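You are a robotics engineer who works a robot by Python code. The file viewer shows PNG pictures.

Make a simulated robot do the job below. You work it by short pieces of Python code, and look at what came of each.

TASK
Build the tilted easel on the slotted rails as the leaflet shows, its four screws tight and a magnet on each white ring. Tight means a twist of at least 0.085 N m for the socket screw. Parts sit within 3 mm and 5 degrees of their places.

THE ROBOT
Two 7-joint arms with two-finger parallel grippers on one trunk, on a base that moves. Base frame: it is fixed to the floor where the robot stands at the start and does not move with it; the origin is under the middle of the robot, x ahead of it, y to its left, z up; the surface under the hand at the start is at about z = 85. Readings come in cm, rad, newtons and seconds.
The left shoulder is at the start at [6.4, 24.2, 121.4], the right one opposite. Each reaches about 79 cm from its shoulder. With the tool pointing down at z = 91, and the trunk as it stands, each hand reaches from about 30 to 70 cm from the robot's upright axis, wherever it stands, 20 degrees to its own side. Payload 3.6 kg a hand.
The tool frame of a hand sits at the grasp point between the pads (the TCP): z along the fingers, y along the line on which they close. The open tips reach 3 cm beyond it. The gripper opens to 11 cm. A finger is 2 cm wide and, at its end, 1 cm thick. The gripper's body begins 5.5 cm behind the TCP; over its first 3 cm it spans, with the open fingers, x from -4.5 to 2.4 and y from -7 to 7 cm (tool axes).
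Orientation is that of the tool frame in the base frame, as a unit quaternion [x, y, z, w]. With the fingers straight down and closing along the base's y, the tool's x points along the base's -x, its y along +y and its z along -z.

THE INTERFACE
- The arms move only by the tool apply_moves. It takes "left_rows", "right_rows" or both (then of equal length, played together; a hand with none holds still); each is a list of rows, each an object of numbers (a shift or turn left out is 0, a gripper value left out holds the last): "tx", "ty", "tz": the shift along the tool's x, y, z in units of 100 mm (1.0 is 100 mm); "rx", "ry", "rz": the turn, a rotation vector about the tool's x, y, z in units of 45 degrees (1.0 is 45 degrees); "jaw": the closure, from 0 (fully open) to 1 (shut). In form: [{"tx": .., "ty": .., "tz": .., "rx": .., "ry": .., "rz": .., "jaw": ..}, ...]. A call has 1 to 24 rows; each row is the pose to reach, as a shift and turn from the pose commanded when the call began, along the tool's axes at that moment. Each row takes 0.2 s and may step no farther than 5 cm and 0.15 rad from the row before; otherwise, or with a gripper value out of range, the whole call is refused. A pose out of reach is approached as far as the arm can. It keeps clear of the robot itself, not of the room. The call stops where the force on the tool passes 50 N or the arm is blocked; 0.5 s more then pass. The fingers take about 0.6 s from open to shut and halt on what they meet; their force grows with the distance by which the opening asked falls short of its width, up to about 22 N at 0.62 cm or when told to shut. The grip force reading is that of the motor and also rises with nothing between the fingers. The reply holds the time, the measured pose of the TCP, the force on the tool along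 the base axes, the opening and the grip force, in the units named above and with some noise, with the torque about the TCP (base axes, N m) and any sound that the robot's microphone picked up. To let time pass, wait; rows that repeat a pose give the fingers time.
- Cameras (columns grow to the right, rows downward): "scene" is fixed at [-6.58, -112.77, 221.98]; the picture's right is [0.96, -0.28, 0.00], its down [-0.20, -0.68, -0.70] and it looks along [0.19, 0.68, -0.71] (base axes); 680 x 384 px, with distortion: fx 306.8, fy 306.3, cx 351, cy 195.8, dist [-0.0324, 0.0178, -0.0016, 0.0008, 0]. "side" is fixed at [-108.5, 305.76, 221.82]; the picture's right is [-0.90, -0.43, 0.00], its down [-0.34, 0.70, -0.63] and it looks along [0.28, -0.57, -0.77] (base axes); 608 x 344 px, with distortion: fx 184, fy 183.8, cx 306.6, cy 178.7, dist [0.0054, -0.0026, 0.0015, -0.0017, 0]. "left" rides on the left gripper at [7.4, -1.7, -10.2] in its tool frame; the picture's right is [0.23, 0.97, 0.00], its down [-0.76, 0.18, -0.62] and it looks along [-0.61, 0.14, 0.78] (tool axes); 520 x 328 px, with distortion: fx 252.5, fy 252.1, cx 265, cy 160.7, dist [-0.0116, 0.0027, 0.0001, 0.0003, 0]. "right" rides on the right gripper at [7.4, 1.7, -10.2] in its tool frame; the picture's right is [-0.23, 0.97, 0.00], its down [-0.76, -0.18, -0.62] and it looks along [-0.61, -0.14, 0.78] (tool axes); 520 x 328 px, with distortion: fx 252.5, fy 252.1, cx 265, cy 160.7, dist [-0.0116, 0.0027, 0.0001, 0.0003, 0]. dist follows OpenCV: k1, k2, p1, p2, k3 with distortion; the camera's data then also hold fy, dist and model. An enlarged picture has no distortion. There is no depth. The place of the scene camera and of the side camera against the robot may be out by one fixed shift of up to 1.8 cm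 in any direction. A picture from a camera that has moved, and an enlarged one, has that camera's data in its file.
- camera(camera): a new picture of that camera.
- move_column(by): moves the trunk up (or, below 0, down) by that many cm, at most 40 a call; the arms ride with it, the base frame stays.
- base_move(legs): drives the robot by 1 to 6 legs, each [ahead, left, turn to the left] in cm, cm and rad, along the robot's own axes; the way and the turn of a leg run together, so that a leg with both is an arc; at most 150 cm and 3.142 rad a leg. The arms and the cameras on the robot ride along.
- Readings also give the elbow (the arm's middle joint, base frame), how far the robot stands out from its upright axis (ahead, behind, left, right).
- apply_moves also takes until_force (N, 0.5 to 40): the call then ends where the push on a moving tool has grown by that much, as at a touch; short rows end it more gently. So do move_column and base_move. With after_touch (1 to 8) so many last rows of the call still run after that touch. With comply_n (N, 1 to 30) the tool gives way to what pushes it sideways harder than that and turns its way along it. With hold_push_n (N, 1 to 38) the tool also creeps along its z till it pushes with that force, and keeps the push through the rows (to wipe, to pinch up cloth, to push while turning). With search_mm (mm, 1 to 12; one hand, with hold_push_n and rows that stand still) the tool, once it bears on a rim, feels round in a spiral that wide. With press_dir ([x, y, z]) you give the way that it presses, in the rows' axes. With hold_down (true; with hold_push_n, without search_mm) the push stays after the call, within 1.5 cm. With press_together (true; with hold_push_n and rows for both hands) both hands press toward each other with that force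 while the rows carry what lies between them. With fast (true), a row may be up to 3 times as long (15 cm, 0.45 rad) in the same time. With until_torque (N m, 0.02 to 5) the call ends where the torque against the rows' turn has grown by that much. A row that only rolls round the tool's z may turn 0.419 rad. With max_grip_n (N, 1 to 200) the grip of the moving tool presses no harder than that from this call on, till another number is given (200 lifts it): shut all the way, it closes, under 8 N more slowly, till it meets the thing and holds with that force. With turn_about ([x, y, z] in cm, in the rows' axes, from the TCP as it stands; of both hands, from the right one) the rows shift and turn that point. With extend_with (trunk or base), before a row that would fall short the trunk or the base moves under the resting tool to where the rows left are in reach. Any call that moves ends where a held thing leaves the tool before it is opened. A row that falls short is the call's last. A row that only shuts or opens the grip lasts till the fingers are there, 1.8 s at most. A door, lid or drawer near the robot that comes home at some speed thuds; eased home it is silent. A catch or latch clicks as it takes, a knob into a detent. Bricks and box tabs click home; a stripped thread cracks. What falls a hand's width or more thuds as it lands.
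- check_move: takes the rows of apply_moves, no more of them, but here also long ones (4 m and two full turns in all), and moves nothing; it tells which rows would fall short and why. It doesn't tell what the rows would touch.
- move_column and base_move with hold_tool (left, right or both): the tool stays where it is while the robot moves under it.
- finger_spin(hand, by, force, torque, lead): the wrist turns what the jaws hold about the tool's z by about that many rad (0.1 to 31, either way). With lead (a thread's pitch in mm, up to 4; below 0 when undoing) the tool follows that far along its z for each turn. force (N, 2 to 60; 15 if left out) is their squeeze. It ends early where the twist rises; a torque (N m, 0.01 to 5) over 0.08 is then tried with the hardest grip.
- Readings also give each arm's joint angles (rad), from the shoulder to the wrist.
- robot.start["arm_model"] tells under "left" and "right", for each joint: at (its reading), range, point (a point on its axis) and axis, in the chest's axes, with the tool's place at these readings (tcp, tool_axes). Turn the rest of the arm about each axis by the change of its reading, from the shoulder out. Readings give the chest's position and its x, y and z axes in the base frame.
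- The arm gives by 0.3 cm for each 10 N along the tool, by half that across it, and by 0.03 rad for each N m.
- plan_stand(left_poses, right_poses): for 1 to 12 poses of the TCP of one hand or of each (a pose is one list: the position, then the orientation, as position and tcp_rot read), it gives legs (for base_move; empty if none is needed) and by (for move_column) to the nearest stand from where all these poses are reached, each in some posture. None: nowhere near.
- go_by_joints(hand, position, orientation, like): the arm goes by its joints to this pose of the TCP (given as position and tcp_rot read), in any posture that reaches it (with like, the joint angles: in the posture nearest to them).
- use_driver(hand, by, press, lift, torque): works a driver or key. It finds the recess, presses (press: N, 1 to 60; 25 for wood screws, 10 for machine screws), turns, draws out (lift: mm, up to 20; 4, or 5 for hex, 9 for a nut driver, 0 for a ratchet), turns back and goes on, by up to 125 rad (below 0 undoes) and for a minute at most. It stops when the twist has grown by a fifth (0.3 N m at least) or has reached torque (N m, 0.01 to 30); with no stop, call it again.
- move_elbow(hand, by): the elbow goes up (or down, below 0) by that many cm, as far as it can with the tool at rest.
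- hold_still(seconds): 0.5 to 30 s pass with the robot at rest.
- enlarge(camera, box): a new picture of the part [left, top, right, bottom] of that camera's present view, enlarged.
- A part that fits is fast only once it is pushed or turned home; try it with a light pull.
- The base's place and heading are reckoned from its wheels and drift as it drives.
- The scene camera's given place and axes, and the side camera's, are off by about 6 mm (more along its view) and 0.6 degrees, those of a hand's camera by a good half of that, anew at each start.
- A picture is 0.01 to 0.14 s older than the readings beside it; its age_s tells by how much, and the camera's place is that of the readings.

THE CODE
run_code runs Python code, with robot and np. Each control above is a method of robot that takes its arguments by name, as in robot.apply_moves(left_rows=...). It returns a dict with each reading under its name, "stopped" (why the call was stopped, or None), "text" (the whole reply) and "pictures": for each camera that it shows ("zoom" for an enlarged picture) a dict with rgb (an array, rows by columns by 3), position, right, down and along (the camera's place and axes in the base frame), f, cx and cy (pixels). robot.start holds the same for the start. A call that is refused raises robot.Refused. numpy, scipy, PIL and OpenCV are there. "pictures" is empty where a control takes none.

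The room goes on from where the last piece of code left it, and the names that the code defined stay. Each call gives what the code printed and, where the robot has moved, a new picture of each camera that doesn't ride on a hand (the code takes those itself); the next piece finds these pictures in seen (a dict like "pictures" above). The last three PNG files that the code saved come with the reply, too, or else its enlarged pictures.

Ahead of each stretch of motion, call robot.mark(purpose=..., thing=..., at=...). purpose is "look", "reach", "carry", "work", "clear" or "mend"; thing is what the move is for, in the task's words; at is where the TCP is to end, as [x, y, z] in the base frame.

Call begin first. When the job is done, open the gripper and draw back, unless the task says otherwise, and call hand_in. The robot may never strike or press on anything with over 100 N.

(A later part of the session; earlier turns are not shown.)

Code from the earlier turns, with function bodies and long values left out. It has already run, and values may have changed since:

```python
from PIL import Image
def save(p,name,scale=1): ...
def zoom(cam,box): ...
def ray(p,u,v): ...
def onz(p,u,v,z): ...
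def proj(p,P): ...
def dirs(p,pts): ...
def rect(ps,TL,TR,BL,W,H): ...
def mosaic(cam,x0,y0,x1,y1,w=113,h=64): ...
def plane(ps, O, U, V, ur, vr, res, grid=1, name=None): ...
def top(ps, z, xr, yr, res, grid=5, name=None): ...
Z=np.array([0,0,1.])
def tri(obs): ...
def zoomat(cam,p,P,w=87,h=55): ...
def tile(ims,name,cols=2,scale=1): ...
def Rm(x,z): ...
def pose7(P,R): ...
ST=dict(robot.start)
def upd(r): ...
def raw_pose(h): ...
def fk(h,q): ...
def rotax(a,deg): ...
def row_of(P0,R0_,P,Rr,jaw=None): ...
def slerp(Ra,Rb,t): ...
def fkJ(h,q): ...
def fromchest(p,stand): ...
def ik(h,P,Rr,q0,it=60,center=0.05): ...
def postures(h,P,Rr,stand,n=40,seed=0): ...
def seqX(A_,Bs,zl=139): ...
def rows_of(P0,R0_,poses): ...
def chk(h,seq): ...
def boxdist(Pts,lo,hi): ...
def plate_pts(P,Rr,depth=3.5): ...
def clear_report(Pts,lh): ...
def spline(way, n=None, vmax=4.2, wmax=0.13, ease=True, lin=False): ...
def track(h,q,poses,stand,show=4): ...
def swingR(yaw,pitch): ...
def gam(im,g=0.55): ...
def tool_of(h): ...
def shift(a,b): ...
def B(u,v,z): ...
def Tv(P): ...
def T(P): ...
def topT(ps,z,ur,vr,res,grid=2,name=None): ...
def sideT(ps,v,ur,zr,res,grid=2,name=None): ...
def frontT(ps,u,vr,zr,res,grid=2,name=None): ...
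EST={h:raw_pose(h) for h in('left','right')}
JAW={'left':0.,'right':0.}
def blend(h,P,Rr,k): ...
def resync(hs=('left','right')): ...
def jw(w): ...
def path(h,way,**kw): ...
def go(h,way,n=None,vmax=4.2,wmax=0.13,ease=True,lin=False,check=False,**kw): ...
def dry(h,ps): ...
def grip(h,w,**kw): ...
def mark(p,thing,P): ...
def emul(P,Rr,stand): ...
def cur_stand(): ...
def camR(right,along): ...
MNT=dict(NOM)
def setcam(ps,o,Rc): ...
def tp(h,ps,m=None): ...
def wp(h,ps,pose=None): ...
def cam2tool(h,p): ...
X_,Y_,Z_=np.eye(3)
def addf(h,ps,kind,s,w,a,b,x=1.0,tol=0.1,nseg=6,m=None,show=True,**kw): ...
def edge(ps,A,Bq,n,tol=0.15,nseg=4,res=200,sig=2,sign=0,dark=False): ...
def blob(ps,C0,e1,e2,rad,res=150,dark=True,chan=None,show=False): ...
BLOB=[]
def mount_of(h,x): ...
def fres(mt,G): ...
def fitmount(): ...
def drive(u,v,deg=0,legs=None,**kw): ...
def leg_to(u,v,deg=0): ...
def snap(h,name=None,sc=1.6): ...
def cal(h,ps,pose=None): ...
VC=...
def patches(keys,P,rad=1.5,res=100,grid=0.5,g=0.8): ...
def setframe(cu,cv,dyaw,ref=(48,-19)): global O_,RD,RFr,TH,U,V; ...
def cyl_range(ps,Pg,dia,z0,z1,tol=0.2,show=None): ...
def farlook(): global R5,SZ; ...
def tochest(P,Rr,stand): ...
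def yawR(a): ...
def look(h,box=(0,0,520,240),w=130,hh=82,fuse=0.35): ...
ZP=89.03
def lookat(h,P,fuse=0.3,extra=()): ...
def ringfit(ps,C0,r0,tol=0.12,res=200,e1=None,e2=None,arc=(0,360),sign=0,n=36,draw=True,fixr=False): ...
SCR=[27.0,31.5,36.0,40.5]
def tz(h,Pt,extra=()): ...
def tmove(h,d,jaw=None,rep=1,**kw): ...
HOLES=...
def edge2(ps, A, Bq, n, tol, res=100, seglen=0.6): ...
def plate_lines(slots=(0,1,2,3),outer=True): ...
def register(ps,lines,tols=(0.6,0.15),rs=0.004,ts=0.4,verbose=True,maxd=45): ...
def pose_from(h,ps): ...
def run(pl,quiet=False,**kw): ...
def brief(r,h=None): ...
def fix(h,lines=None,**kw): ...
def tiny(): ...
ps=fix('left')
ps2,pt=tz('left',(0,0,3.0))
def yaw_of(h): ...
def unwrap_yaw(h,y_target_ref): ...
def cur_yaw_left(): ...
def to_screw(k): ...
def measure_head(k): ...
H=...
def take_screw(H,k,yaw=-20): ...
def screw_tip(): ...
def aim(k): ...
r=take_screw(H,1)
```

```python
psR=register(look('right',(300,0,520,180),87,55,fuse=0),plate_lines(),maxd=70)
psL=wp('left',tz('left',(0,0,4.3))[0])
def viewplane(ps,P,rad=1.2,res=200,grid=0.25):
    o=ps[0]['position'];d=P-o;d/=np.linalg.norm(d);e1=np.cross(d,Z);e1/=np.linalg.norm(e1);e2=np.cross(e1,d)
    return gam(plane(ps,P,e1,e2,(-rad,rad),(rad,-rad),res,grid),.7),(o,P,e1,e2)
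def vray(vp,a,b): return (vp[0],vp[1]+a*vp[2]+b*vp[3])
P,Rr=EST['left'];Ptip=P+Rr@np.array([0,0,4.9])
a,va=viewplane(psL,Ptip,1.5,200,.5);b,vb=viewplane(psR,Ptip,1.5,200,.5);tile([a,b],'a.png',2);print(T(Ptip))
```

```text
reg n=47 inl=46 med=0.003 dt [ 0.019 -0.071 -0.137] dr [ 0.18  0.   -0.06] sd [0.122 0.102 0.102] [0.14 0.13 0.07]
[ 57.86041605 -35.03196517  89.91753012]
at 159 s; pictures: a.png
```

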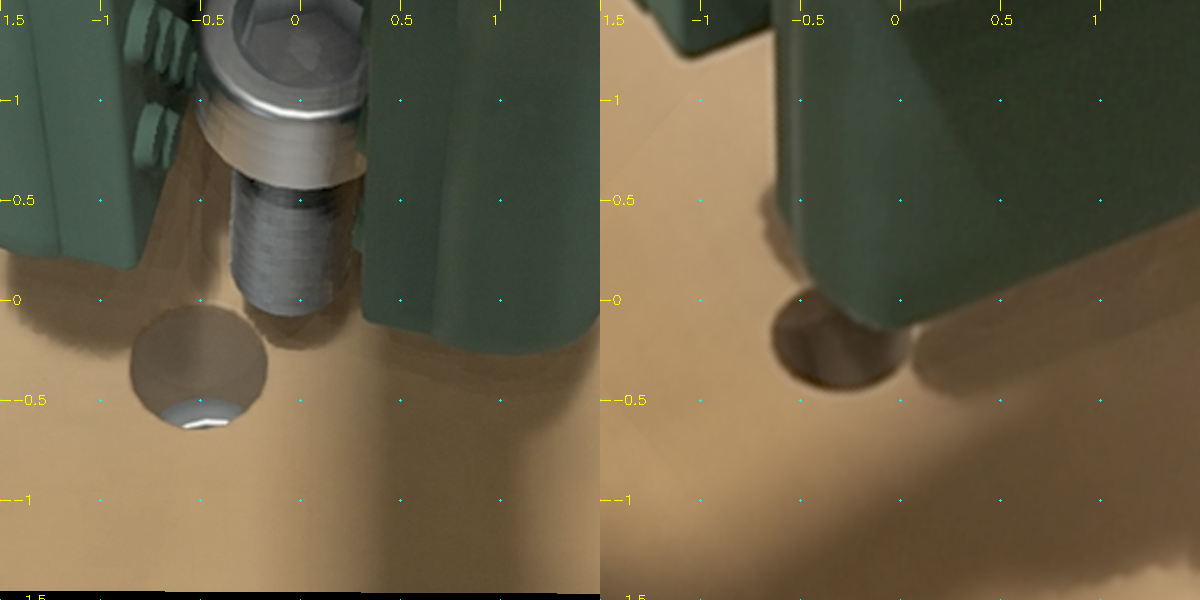

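```python
def feed(k,tip,hover=True):
    hu,hv=HOLES[k];Rr=yawR(yaw_of('left'));off=Rr@np.array([tip[0],tip[1],0])
    if hover:
        go('left',[(B(hu,hv,94.2)-off,Rr)],vmax=0.6,quiet=True);ps=fix('left')
    print('tip error',Tv(EST['left'][0]+off-B(hu,hv,0)).round(3))
    Rr=EST['left'][1];z=T(EST['left'][0])[2]
    r=go('left',[(B(hu,hv,z-0.12)-off,Rr),(B(hu,hv,92.0)-off,Rr)],vmax=0.22,lin=True,ease=False,until_force=3.5)
    ps=fix('left');ps2,pt=tz('left',(0,0,3.0));BLOB.clear()
    p,d=ringfit(pt,[0,0,2.47],0.49,0.12,e1=-X_,e2=Y_,arc=(-30,80),sign=-1,fixr=True);print('head',p.round(3))
    tile([gam(plane(pt,X_*0,Y_,Z_,(2,-2),(1,6),100,.5)),gam(topT(ps,ZP,(hu-2.5,hu+2.5),(hv-2.5,hv+2.5),100,0.5),.7)],'a.png',2);return r
r=feed(1,(-0.07,0.09))
```

```text
reg n=39 inl=39 med=0.003 dt [0.052 0.124 0.013] dr [-0.04  0.01  0.03] sd [0.053 0.052 0.033] [0.15 0.16 0.12]
tool [ 57.958 -34.415  94.207] z [-0.     -0.0009 -1.    ] x [-0.9402  0.3406 -0.0003]
tip error [ 0.055  0.146 94.207]
t=162.6 stopped=stopped in row 11 (left hand): the force on the tool changed by as much as was asked; the commanded pose now lies on the row's line, as far along as the tool got
  left T[ 57.67 -34.51  92.65] z[ 0.004 -0.004 -1.   ] x[-0.941  0.337 -0.005] F[ 1.1 -3.  -0.3] M[-0.11 -0.06  0.01] w=0.88 g=22.1 q=[ 1.44 -0.16 -1.44  0.92  1.87 -1.87  1.32]
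  stopped in row 11 (left hand): the force on the tool changed by as much as was asked; the commanded pose now lies on the row's line, as far along as the tool got
reg n=37 inl=37 med=0.003 dt [ 0.182  0.047 -0.13 ] dr [ 0.04  0.04 -0.14] sd [0.049 0.055 0.031] [0.17 0.16 0.16]
tool [ 57.841 -34.48   92.514] z [ 0.0028 -0.0038 -1.    ] x [-0.9405  0.3397 -0.0039]
head [-0.134 -0.014  2.47 ]
at 163 s; pictures: scene, side, a.png
```

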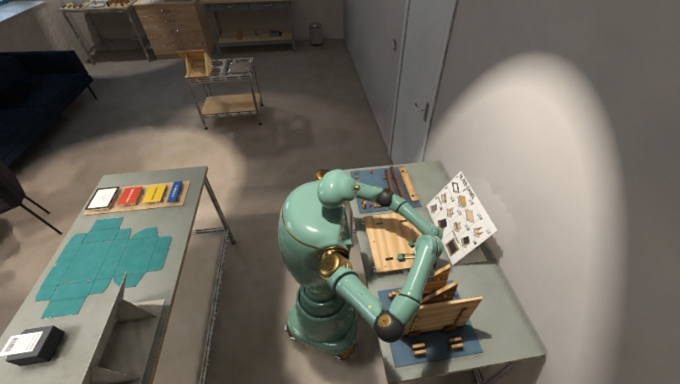

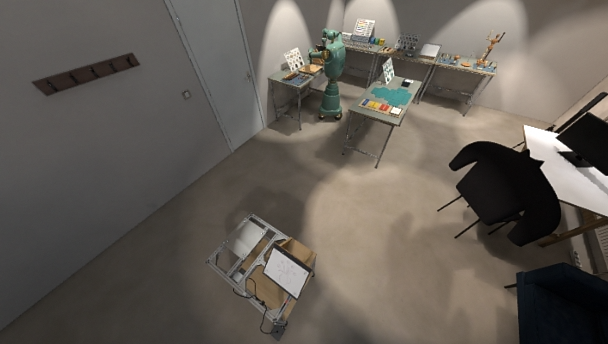

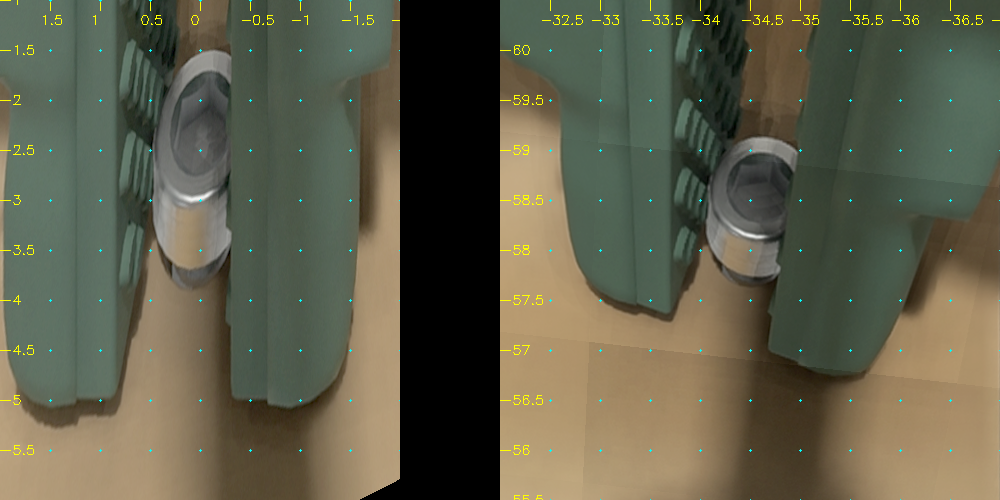

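```python
def spin_in(k,r,recentre=True,du=0.03):
    hu,hv=HOLES[k];mark('work','screw',B(hu,hv,92.1))
    P,Rr=EST['left'];F=np.array(r['left_wrist_force']);cmd=P-0.015*np.array([F[0],F[1],0])
    d=B(hu+du,hv,0)-cmd;d[2]=-0.05;print('shift',Tv(d).round(3))
    if recentre and np.linalg.norm(d[:2])>0.1: run({'left':[(P+d,Rr,jw(1.5))]*2},quiet=True)
    for i in range(3):
        r=upd(robot.finger_spin(hand='left',by=31 if i==0 else 12,lead=1.0));resync(['left']);JAW['left']=jw(r['left_grip_width']);brief(r,'left')
        if r['stopped'] is not None: break
    ps=fix('left');ps2,pt=tz('left',(0,0,3.0));BLOB.clear()
    x=EST['left'][1][:,0]
    p,d=ringfit(ps,B(hu,hv,ZP+0.6),0.49,0.15,e1=-x,e2=np.cross(Z,-x),arc=(-80,90));print('head top ring at',T(p).round(3),round(d,3))
    tile([gam(plane(pt,X_*0,Y_,Z_,(2,-2),(1,6),100,.5)),gam(topT(ps,ZP,(hu-2.5,hu+2.5),(hv-2.5,hv+2.5),100,0.5),.7),BLOB[0]],'a.png',3);return r
r=spin_in(1,r)
```

```text
shift [ 0.205 -0.079 -0.05 ]
t=226.4 stopped=None
  left T[ 57.76 -34.47  92.18] z[-0.003  0.008 -1.   ] x[ 0.475 -0.88  -0.008] F[0.7 0.7 1.8] M[-0.02 -0.05  0.01] w=1.58 g=0.1 q=[ 1.22 -0.26 -0.97  0.88  1.51 -2.2  -2.52]
  left_mean force: [1.64, 0.29, 1.39]
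  fingers rolled: 22.689
  strokes: 8
t=269.6 stopped=None
  left T[ 57.87 -34.59  92.13] z[-0.004  0.009 -1.   ] x[ 0.871 -0.492 -0.008] F[-0.5  0.   0.4] M[ 0.   -0.02  0.  ] w=1.67 g=0.1 q=[ 1.18 -0.3  -0.88  0.88  1.44 -2.25 -1.97]
  left_mean force: [0.13, 0.25, -0.38]
  fingers rolled: 12.008
  strokes: 5
t=315.4 stopped=None
  left T[ 57.85 -34.65  92.38] z[-0.004  0.006 -1.   ] x[ 0.998  0.056 -0.004] F[-0.4 -0.2  0.6] M[-0.02 -0.    0.01] w=1.64 g=0.2 q=[ 1.4  -0.19 -1.34  0.89  1.8  -1.96 -1.41]
  left_mean force: [0.16, 0.03, 0.07]
  fingers rolled: 12.008
  strokes: 5
reg n=28 inl=26 med=0.003 dt [ 0.063  0.181 -0.005] dr [-0.09  0.02  0.06] sd [0.046 0.071 0.044] [0.27 0.21 0.1 ]
tool [ 57.909 -34.497  92.38 ] z [-0.0048  0.0041 -1.    ] x [ 0.9984  0.0568 -0.0046]
head top ring at [ 57.893 -34.472  89.631] 0.943
at 315 s; pictures: scene, side, a.png
```

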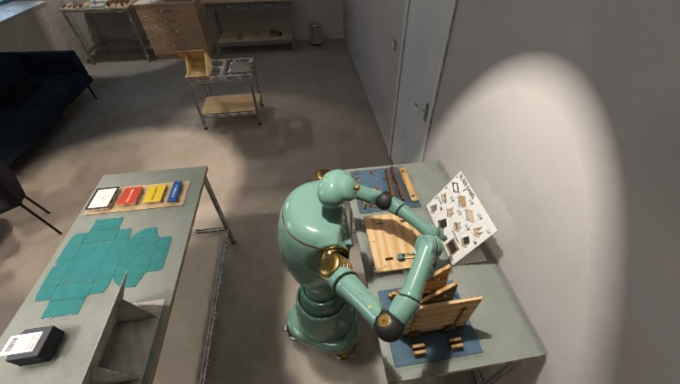

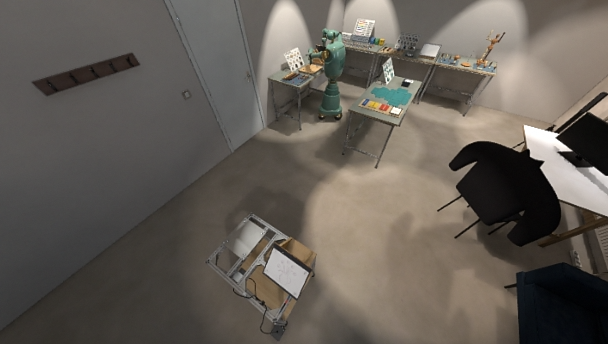

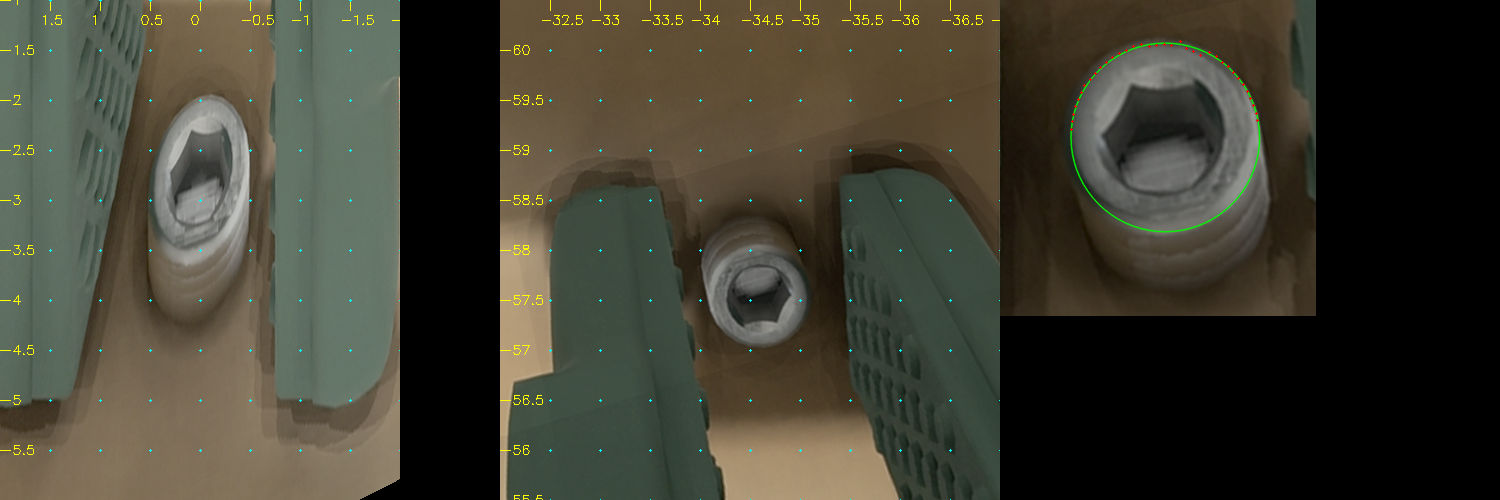

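```python
r=to_screw(2)
if r: H=measure_head(2)
psR=register(look('right',(300,0,520,180),87,55,fuse=0),plate_lines(),maxd=70)
BLOB.clear();p,d=ringfit(psR,B(57.95,-34.5,ZP+0.6),0.49,0.25,arc=(-50,130));print(T(p),d,T(psR[0]['position']))
pL=B(57.893,-34.472,89.631);oL=B(57.909+7.29*.9984+1.755*0.057,-34.497+7.29*.057-1.755*-1*-1,92.38+9.86)
X,res=tri([(psR[0]['position'],p),(B(65.3,-32.33,102.24) if 0 else B(65.1,-32.33,102.24),pL)]);print('head top',T(X),res)
a,va=viewplane(psR,B(57.95,-34.5,89.3),1.2,200,.5);tile([a,BLOB[0]],'b.png',2)
```

```text
yaw -176.78376273354655
24 every row is in reach
t=321.3 stopped=None
  left T[35.72 35.97 90.3 ] z[ 0.002 -0.002 -1.   ] x[-1.     0.008 -0.002] F[-0.2 -0.  -1. ] M[-0.01 -0.01  0.  ] w=2.35 g=0.1 q=[ 1.38  1.74 -1.66  1.58  2.01 -1.37  0.22]
n 3 [0.126 0.005 2.5  ] 0.983 scale dia 0.9971 z 0.9998
head [0.137 0.002 2.481]
reg n=54 inl=54 med=0.002 dt [ 0.088 -0.031 -0.042] dr [ 0.09 -0.01  0.15] sd [0.129 0.095 0.09 ] [0.13 0.13 0.07]
[ 57.95241165 -34.47993264  89.63      ] 0.8280626423302148 [ 36.44537011 -54.80064329 127.19780363]
head top [ 57.92408366 -34.48154071  89.66521552] [0.02 0.02]
at 321 s; pictures: scene, side, a.png, b.png
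```

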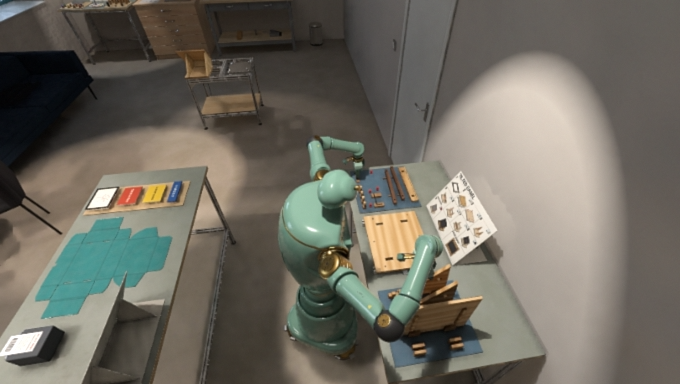

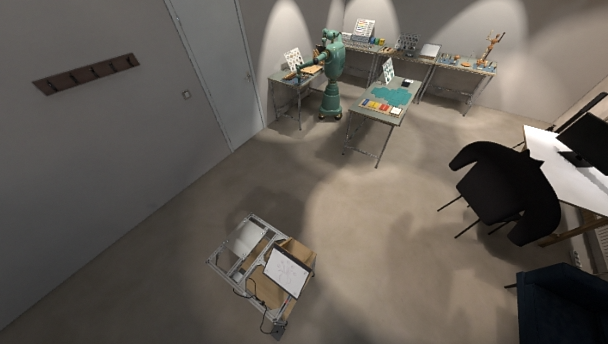

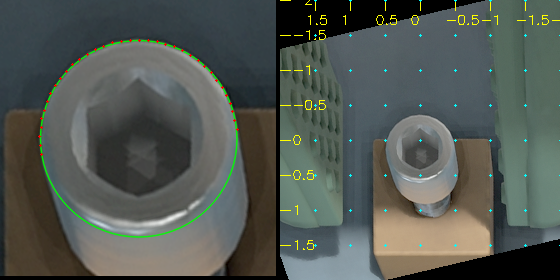

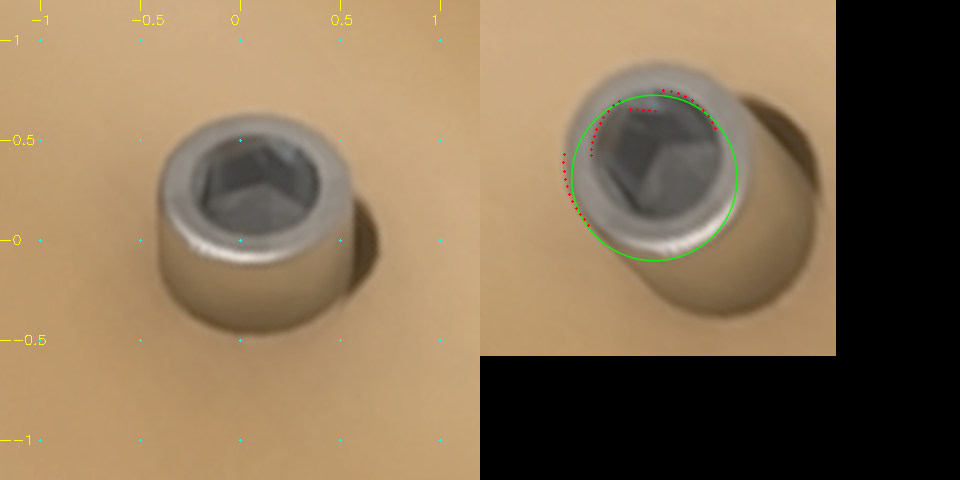

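```python
r=take_screw(H,2,yaw=-10)
if r: hp=aim(2)
```

```text
w 0.84 22.2
t=326.1 stopped=None
  left T[58.05 -3.21 94.62] z[-0.    -0.002 -1.   ] x[-0.986  0.166 -0.   ] F[ 0.1  0.4 -0.4] M[ 0.01  0.   -0.05] w=0.84 g=22.2 q=[ 1.51  0.74 -1.51  1.58  2.   -1.82  1.25]
head [0.049 0.013 2.47 ] shank side [-0.073  0.027] tip z 5.415
reg n=39 inl=38 med=0.003 dt [ 0.09   0.014 -0.013] dr [-0.01 -0.06  0.22] sd [0.061 0.063 0.037] [0.18 0.19 0.15]
tool [58.155 -3.231 94.598] z [ 0.002  -0.0011 -1.    ] x [-0.9864  0.1642 -0.0021]
hole [58.009 -3.496 89.03 ] 0.721
at 326 s; pictures: scene, side, a.png
```

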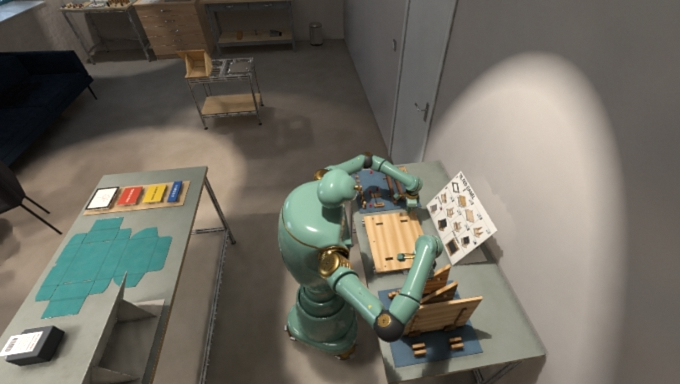

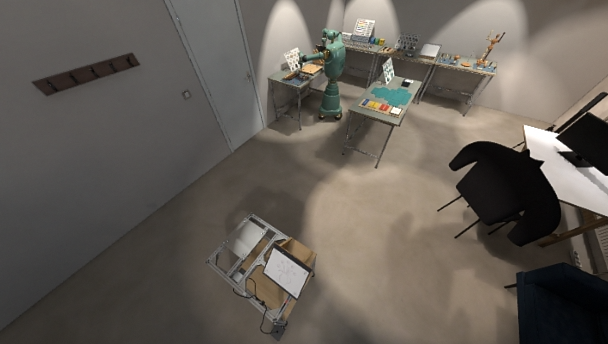

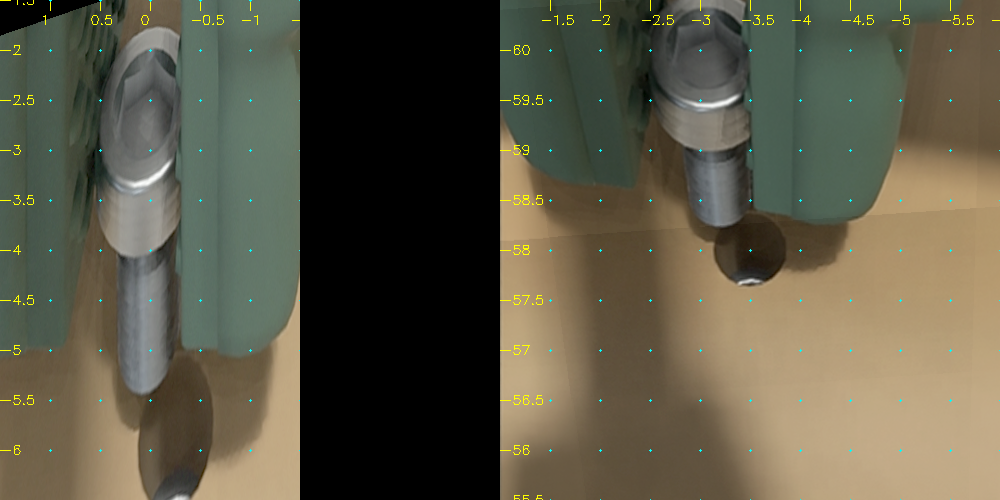

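```python
r=feed(2,(0.04,0.03))
```

```text
reg n=40 inl=40 med=0.002 dt [-0.01  -0.025 -0.044] dr [-0.03 -0.08  0.06] sd [0.059 0.051 0.038] [0.15 0.19 0.12]
tool [58.035 -3.556 94.155] z [ 0.0015 -0.0004 -1.    ] x [-0.9866  0.1634 -0.0015]
tip error [ 0.    -0.02  94.155]
t=329.1 stopped=stopped in row 10 (left hand): the force on the tool changed by as much as was asked; the commanded pose now lies on the row's line, as far along as the tool got
  left T[58.01 -3.49 92.39] z[-0.002  0.004 -1.   ] x[-0.986  0.166  0.003] F[-1.3  1.9 -0.6] M[ 0.08  0.04 -0.02] w=0.83 g=22.2 q=[ 1.47  0.72 -1.51  1.56  1.95 -1.78  1.23]
  stopped in row 10 (left hand): the force on the tool changed by as much as was asked; the commanded pose now lies on the row's line, as far along as the tool got
reg n=40 inl=40 med=0.002 dt [ 0.068 -0.04   0.043] dr [-0.12 -0.12  0.19] sd [0.052 0.052 0.035] [0.16 0.18 0.15]
tool [58.096 -3.524 92.448] z [ 0.0002  0.0019 -1.    ] x [-0.9866  0.1631  0.0001]
head [0.063 0.017 2.47 ]
at 329 s; pictures: scene, side, a.png
```

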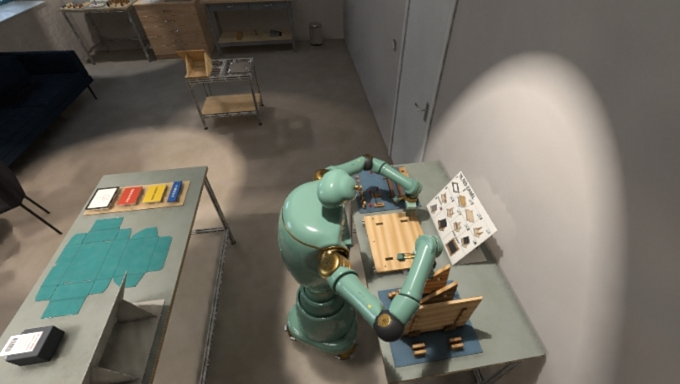

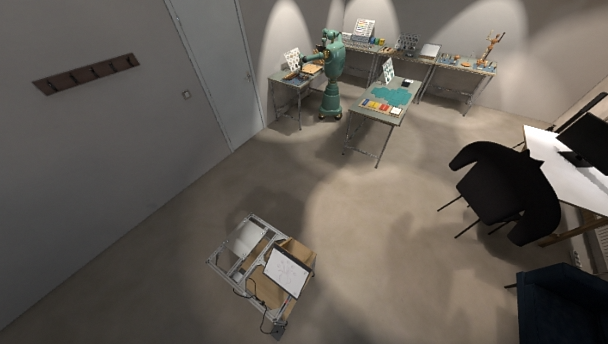

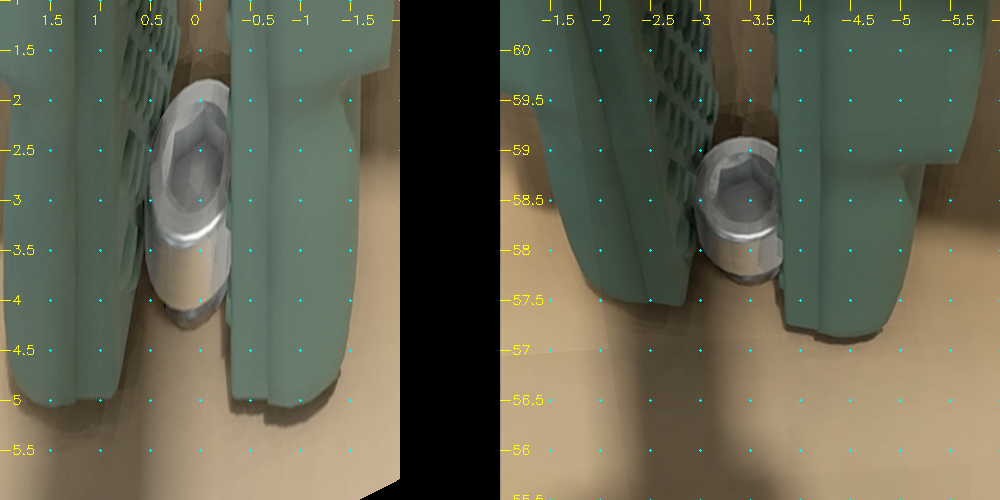

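```python
def spin_in(k,r,recentre=True,du=0.03,dv=0.0,by=23):
    hu,hv=HOLES[k];mark('work','screw',B(hu,hv,92.1))
    P,Rr=EST['left'];F=np.array(r['left_wrist_force']);cmd=P-0.015*np.array([F[0],F[1],0])
    d=B(hu+du,hv+dv,0)-cmd;d[2]=-0.05;print('shift',Tv(d).round(3))
    if recentre and np.linalg.norm(d[:2])>0.14: run({'left':[(P+d,Rr,jw(1.5))]*2},quiet=True)
    r=upd(robot.finger_spin(hand='left',by=by,lead=1.0,force=22));resync(['left']);JAW['left']=jw(r['left_grip_width']);brief(r,'left')
    ps=fix('left');ps2,pt=tz('left',(0,0,3.0));BLOB.clear()
    x=EST['left'][1][:,0]
    p,d=ringfit(ps,B(hu,hv,ZP+0.6),0.49,0.15,e1=-x,e2=np.cross(Z,-x),arc=(-80,90));print('head top ring at',T(p).round(3),round(d,3),'cam',T(ps[0]['position']))
    tile([gam(plane(pt,X_*0,Y_,Z_,(2,-2),(1,6),100,.5)),gam(topT(ps,ZP,(hu-2.5,hu+2.5),(hv-2.5,hv+2.5),100,0.5),.7),BLOB[0]],'a.png',3);return r
r=spin_in(2,r)
```

```text
shift [-0.093  0.058 -0.05 ]
t=391.6 stopped=None
  left T[57.75 -3.33 92.24] z[ 0.003  0.01  -1.   ] x[ 0.483 -0.875 -0.007] F[ 0.1 -0.2  0. ] M[-0.    0.02  0.04] w=1.58 g=0.1 q=[ 1.2   0.67 -1.12  1.57  1.88 -2.09 -2.71]
  left_mean force: [-0.01, -0.04, -0.35]
  fingers rolled: 22.864
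  strokes: 8
reg n=40 inl=39 med=0.005 dt [ 0.231 -0.161 -0.016] dr [ 0.12 -0.1   0.18] sd [0.025 0.053 0.04 ] [0.22 0.09 0.05]
tool [57.978 -3.482 92.227] z [ 0.0045  0.012  -0.9999] x [ 0.486  -0.8739 -0.0083]
head top ring at [58.    -3.508 89.63 ] 0.989 cam [ 63.01080035  -9.117511   102.04107987]
at 392 s; pictures: scene, side, a.png
```

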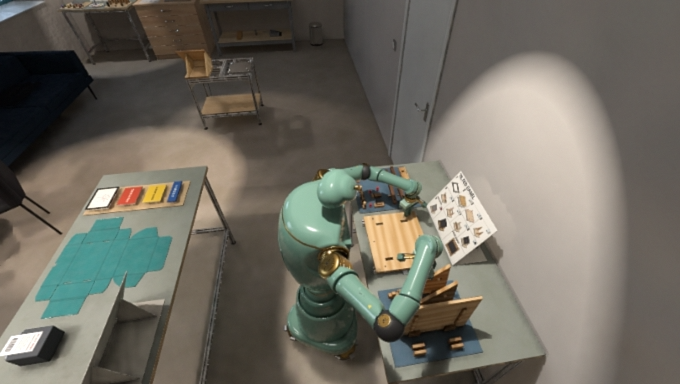

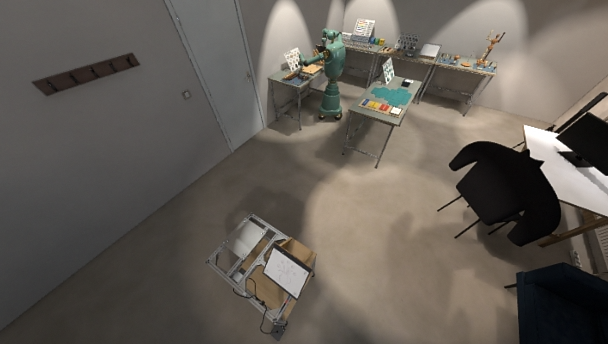

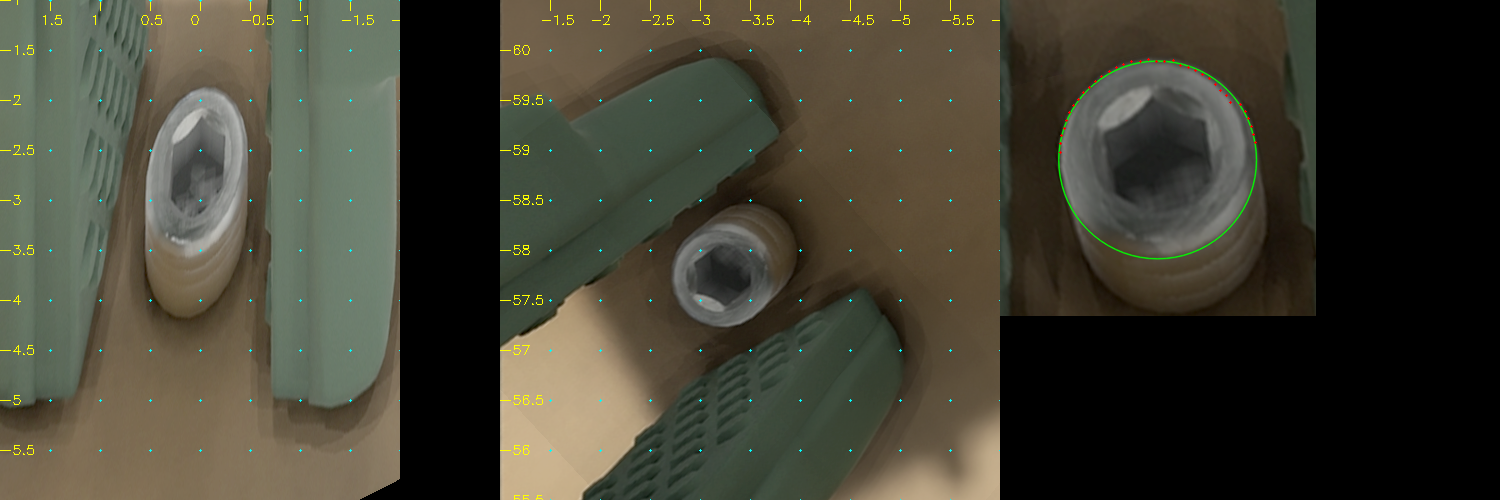

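```python
r=to_screw(3)
if r: H=measure_head(3)
```

```text
yaw -240.97021158293137
32 every row is in reach
t=400.0 stopped=None
  left T[35.36 40.29 90.55] z[ 0.002 -0.002 -1.   ] x[-1.     0.    -0.002] F[-0.4  0.2  0.2] M[-0.02  0.06 -0.03] w=2.35 g=0.1 q=[ 1.12  1.7  -1.44  1.4   2.12 -1.35  0.04]
n 4 [0.018 0.194 2.5  ] 0.962 scale dia 1.0182 z 1.0180
head [-0.114  0.229  2.724]
at 400 s; pictures: scene, side, a.png
```

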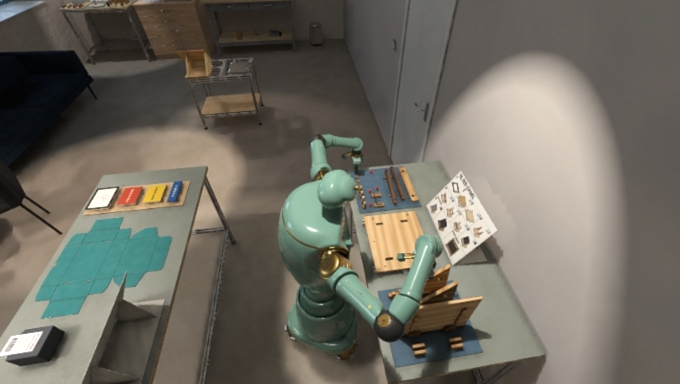

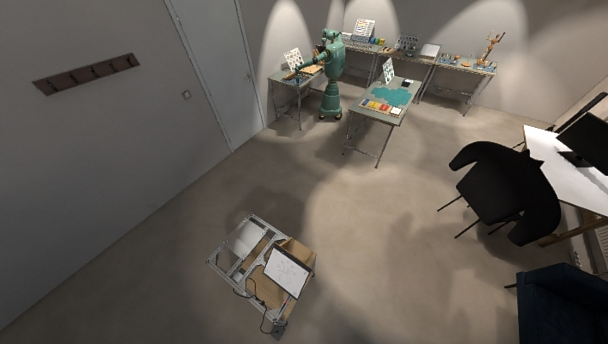

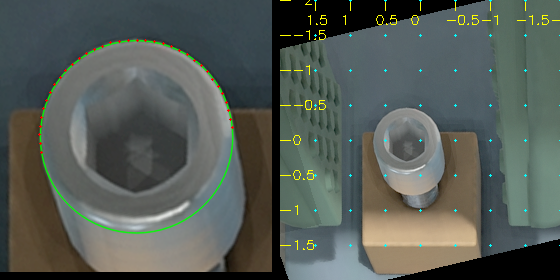

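```python
r=take_screw(H,3,yaw=-30)
if r: hp=aim(3)
```

```text
w 0.85 22.1
t=406.1 stopped=None
  left T[ 38.2  -34.39  94.51] z[-0.004  0.001 -1.   ] x[-0.868  0.496  0.004] F[ 0.1 -0.3  0.3] M[-0.02 -0.02  0.  ] w=0.85 g=22.2 q=[ 1.42 -0.01 -1.55  1.8   1.98 -2.04  1.96]
head [0.049 0.006 2.47 ] shank side [0.033 0.03 ] tip z 5.373
reg n=27 inl=27 med=0.005 dt [ 0.16  -0.065 -0.028] dr [-0.03  0.03  0.16] sd [0.061 0.062 0.046] [0.21 0.22 0.1 ]
tool [ 38.303 -34.507  94.487] z [-0.0028 -0.0004 -1.    ] x [-0.869   0.4948  0.0023]
hole [ 37.994 -34.5    89.03 ] 0.727
at 406 s; pictures: scene, side, a.png
```

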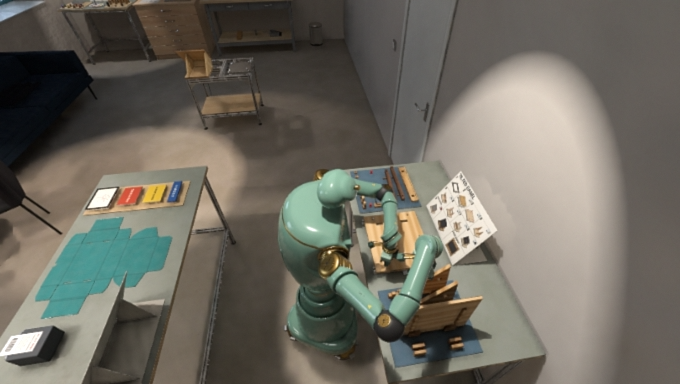

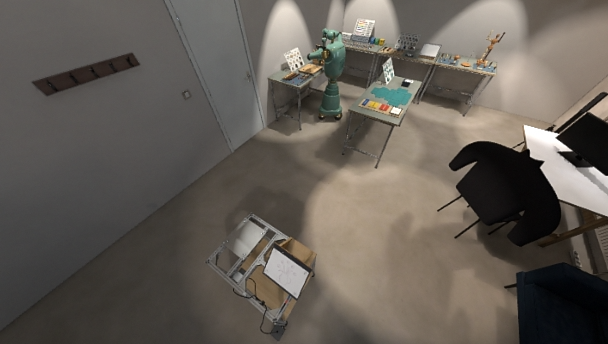

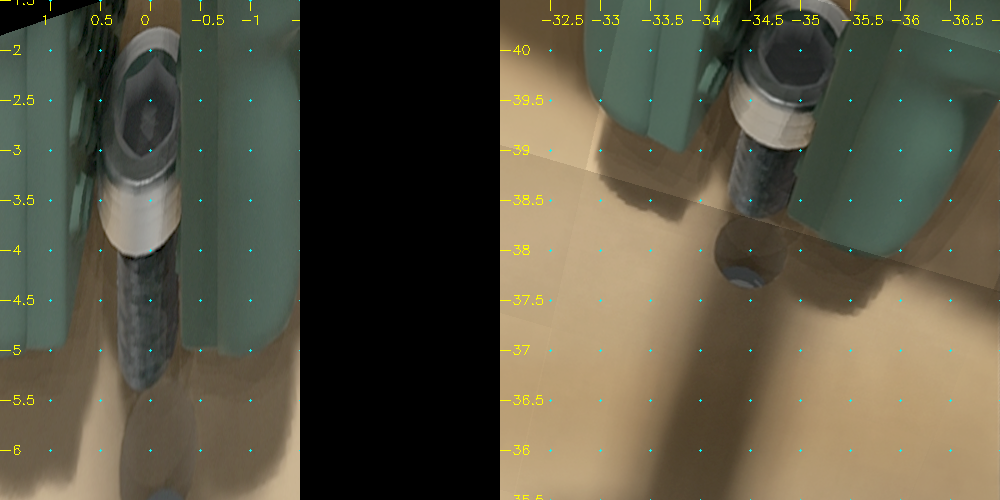

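```python
r=feed(3,(0.03,0.03))
```

```text
reg n=28 inl=28 med=0.005 dt [ 0.051  0.008 -0.03 ] dr [-0.04  0.04  0.05] sd [0.056 0.061 0.046] [0.22 0.21 0.09]
tool [ 38.046 -34.532  94.164] z [-0.0012 -0.0006 -1.    ] x [-0.8694  0.4942  0.0008]
tip error [ 0.034  0.009 94.164]
t=409.0 stopped=stopped in row 9 (left hand): the force on the tool changed by as much as was asked; the commanded pose now lies on the row's line, as far along as the tool got
  left T[ 37.85 -34.52  92.46] z[-0.004  0.003 -1.   ] x[-0.868  0.496  0.004] F[ 1.6 -0.9 -0.3] M[-0.   -0.07  0.  ] w=0.85 g=21.4 q=[ 1.37 -0.01 -1.57  1.79  1.92 -2.02  1.94]
  stopped in row 9 (left hand): the force on the tool changed by as much as was asked; the commanded pose now lies on the row's line, as far along as the tool got
reg n=25 inl=25 med=0.008 dt [ 0.191 -0.022  0.064] dr [-0.06 -0.01  0.06] sd [0.048 0.062 0.044] [0.23 0.2  0.11]
tool [ 38.041 -34.547  92.527] z [-0.0034  0.0017 -1.    ] x [-0.8689  0.495   0.0038]
head [0.028 0.002 2.47 ]
at 409 s; pictures: scene, side, a.png
```

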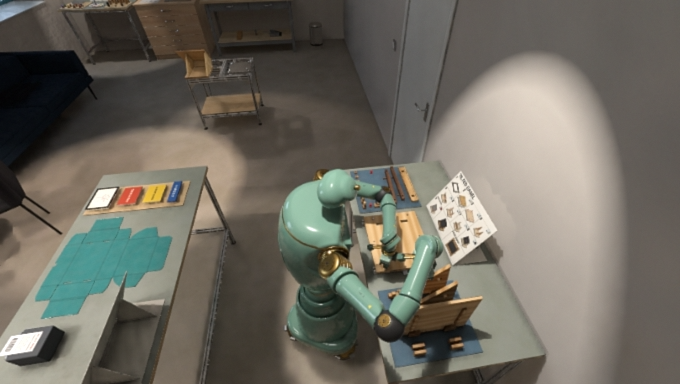

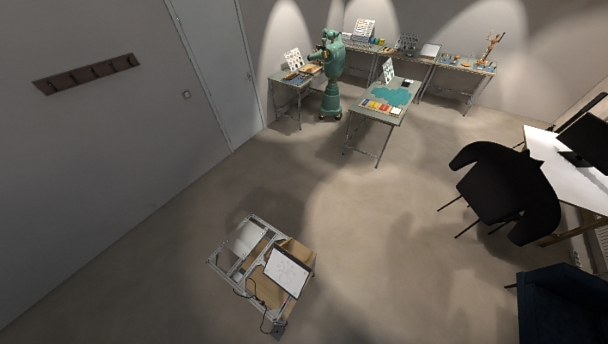

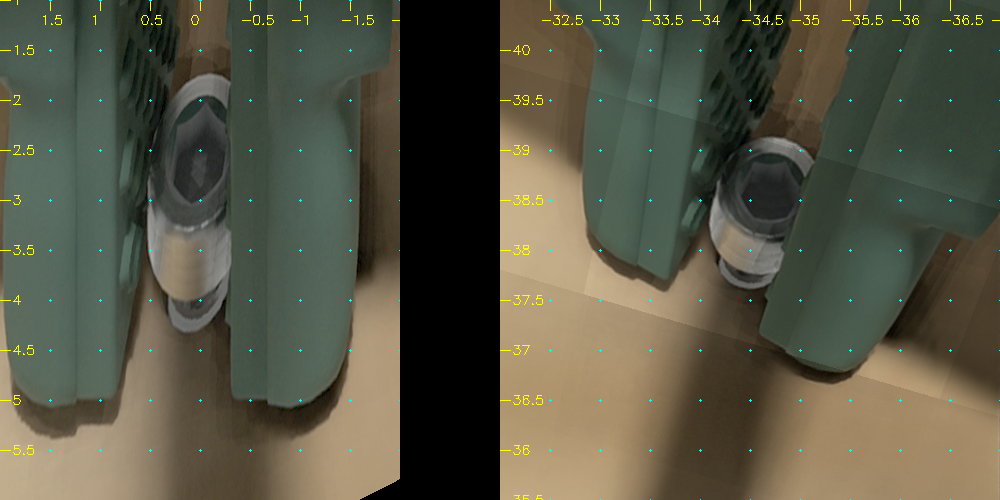

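```python
r=spin_in(3,r,du=0.0)
```

```text
shift [ 0.01   0.027 -0.05 ]
t=473.4 stopped=None
  left T[ 37.97 -34.52  92.24] z[-0.004  0.017 -1.   ] x[ 0.017 -1.    -0.017] F[-0.  -0.5  0.2] M[0.02 0.01 0.  ] w=1.54 g=0.0 q=[ 1.52 -0.03 -1.71  1.78  1.94 -1.81 -2.3 ]
  left_mean force: [-0.24, 0.02, -0.24]
  fingers rolled: 23.003
  strokes: 8
reg n=33 inl=29 med=0.003 dt [-0.241  0.687 -0.756] dr [ 0.03 -0.02  0.19] sd [0.081 0.035 0.069] [0.22 0.22 0.1 ]
tool [ 37.705 -33.833  91.487] z [-0.0037  0.0172 -0.9998] x [ 0.0199 -0.9997 -0.0173]
head top ring at [ 37.998 -34.509  89.63 ] 0.974 cam [ 39.64120621 -41.25442733 101.21178812]
at 473 s; pictures: scene, side, a.png
```

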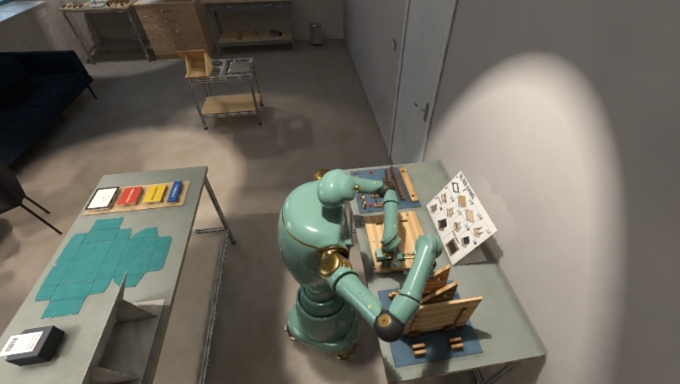

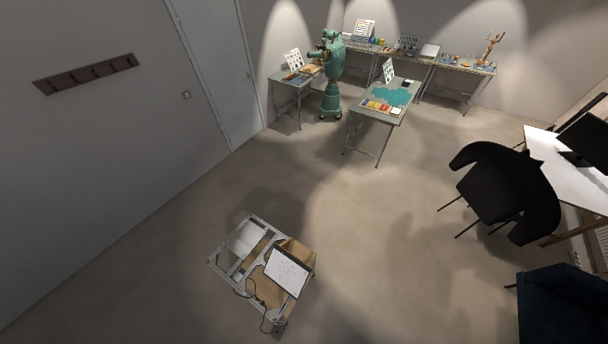

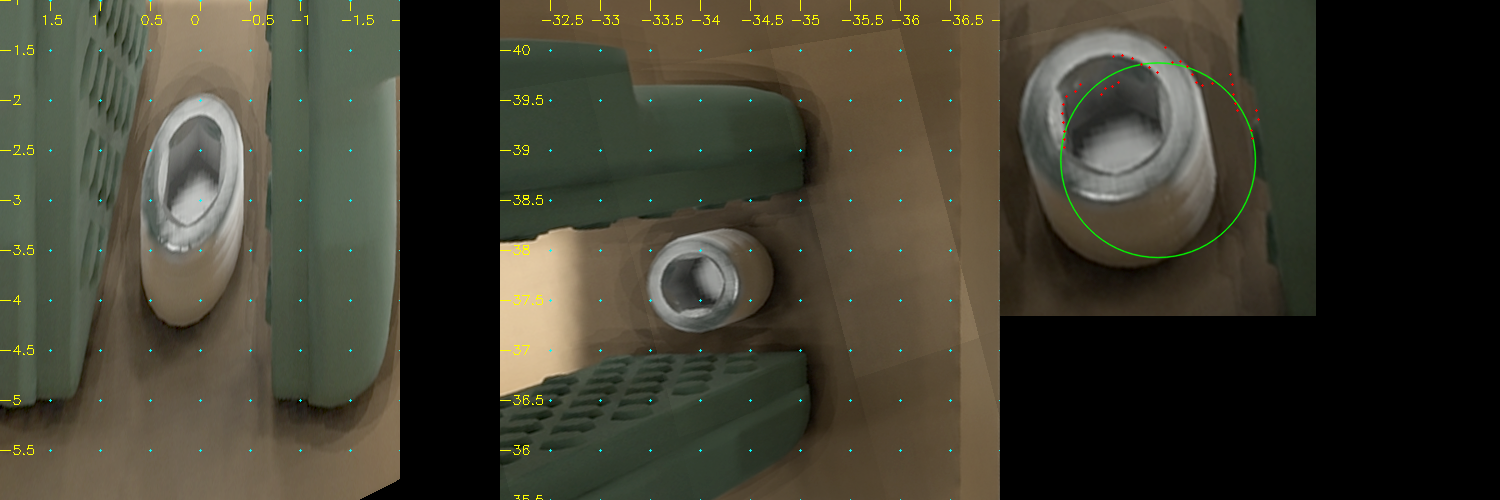

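```python
resync(['left']);u,v,z=T(EST['left'][0]);y0=cur_yaw_left();print(y0)
way=[(B(u,v,z+2.5),yawR(y0+4),jw(1.7)),(B(40,-22,101),yawR(y0*.55-90*.45),jw(2.2)),(B(42.6,-0.5,100),yawR(-90),jw(2.4))]
ps=path('left',way,wmax=.145);print(len(ps),dry('left',ps))
if 'every' in dry('left',ps):
    mark('reach','hex key',B(43.2,14,89.7));run({'left':ps});drive(6,-12,0)
    VC['L6']=look('left');VC['R8']=look('right')
    tile([snap('left'),snap('right')],'a.png',2,1.6)
    a=register(VC['L6'],plate_lines(),maxd=60);b=register(VC['R8'],plate_lines(),maxd=60)
```

```text
-269.04800391791935
24 every row is in reach
t=478.7 stopped=None
  left T[42.56 -0.39 99.79] z[-0.004 -0.002 -1.   ] x[-0.003  1.    -0.002] F[-0.5  0.1 -0.2] M[0.01 0.02 0.01] w=2.31 g=0.0 q=[ 2.16  1.05 -2.19  2.27  2.05 -1.51  0.01]
t=480.6 stopped=None
  left T[43.26 13.11 99.69] z[-0.004 -0.002 -1.   ] x[-0.003  1.    -0.002] F[-0.1  0.3  0.6] M[ 0.   -0.02 -0.02] w=2.31 g=0.1 q=[ 2.16  1.05 -2.19  2.27  2.05 -1.51  0.01]
  right T[ 44.3  -43.07 116.94] z[-0.     0.004 -1.   ] x[-1.     0.004  0.   ] F[-0.3 -0.1 -1.4] M[ 0.02  0.   -0.03] w=4.50 g=0.0 q=[ 2.28  1.14 -1.73  2.08  2.75 -2.21  1.75]
stand [  5.88 -12.73   0.21  -0.6 ]
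reg n=25 inl=24 med=0.000 dt [ 0.111  0.03  -0.052] dr [0.01 0.05 0.08] sd [0.158 0.078 0.098] [0.22 0.17 0.17]
reg n=59 inl=59 med=0.001 dt [ 0.187 -0.006 -0.053] dr [ 0.1  -0.05  0.11] sd [0.106 0.072 0.103] [0.09 0.16 0.06]
at 481 s; pictures: scene, side, a.png
```

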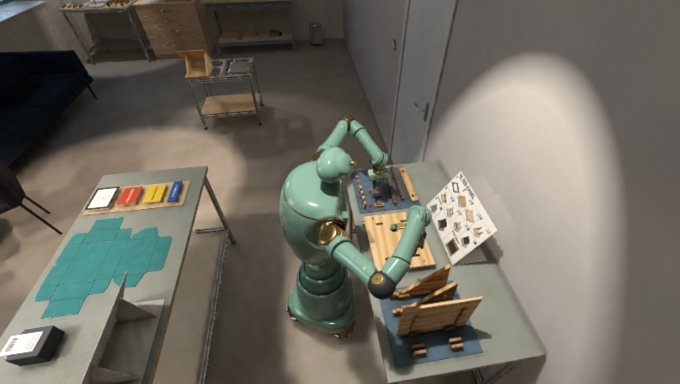

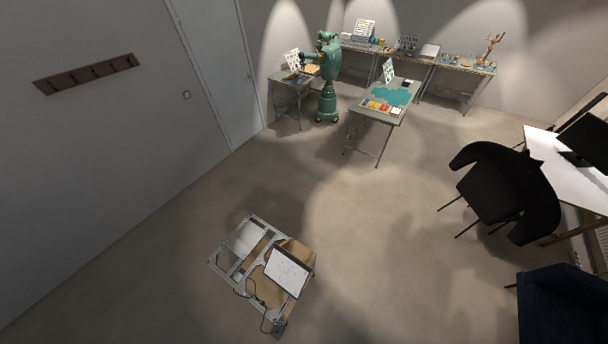

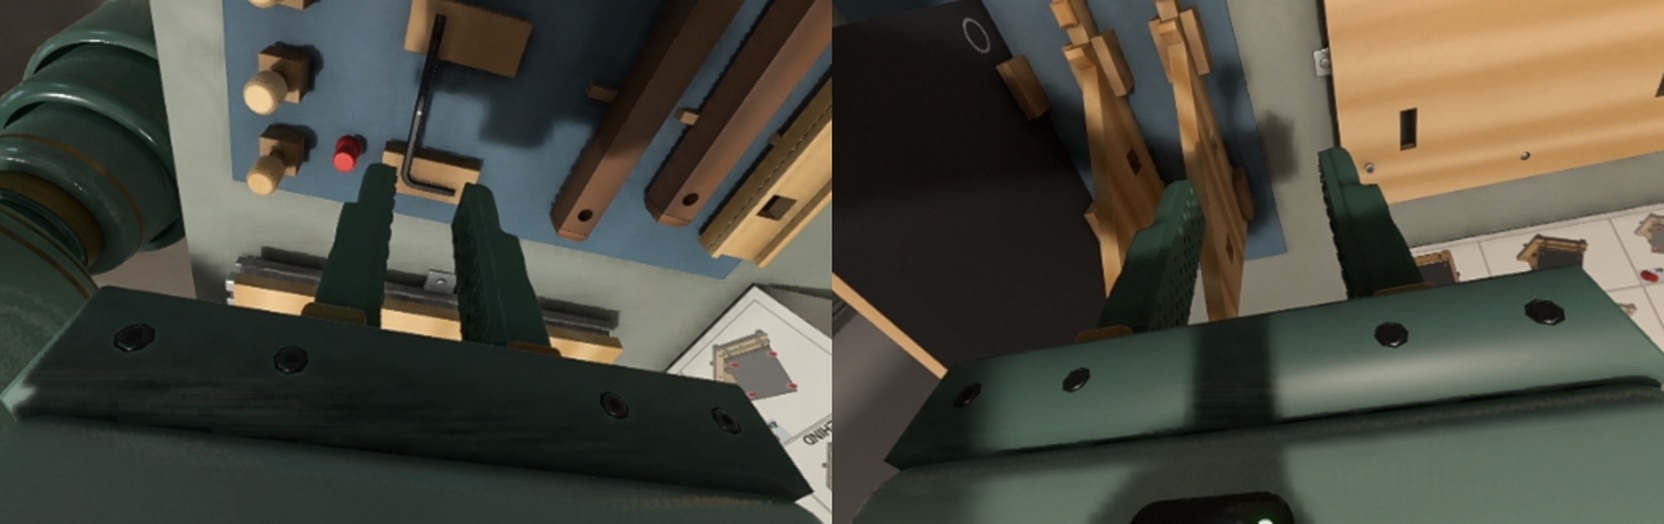

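```python
setframe(47.84,-19.01,-0.08)
Lk=wp('left',mosaic('left',220,0,360,140,87,55));VC['Lk']=Lk
a=gam(topT(Lk,87.7,(40,48),(6,20),100,1),.6)
print(T(Lk[0]['position']))
# same view from the earlier stand, for height
b=gam(topT(VC['Ls'],87.7,(40,48),(6,20),100,1),.6)
Image.fromarray(a).save('a.png')
Rk=register(look('right',(300,0,520,180),87,55,fuse=0),plate_lines(),maxd=70)
tile([gam(topT(Rk,ZP+.6,(57,59),(-35.5,-33.5),200,.5),.8),viewplane(Rk,B(58,-34.5,89.3),1,200,.5)[0]],'b.png',2)
```

```text
frame [-0.01 -0.27  0.  ] -6.71
[ 41.58499602  20.44115267 109.65499362]
reg n=59 inl=59 med=0.002 dt [ 0.01  -0.017 -0.034] dr [ 0.1  -0.01  0.04] sd [0.108 0.073 0.1  ] [0.1  0.16 0.06]
at 481 s; pictures: a.png, b.png
```

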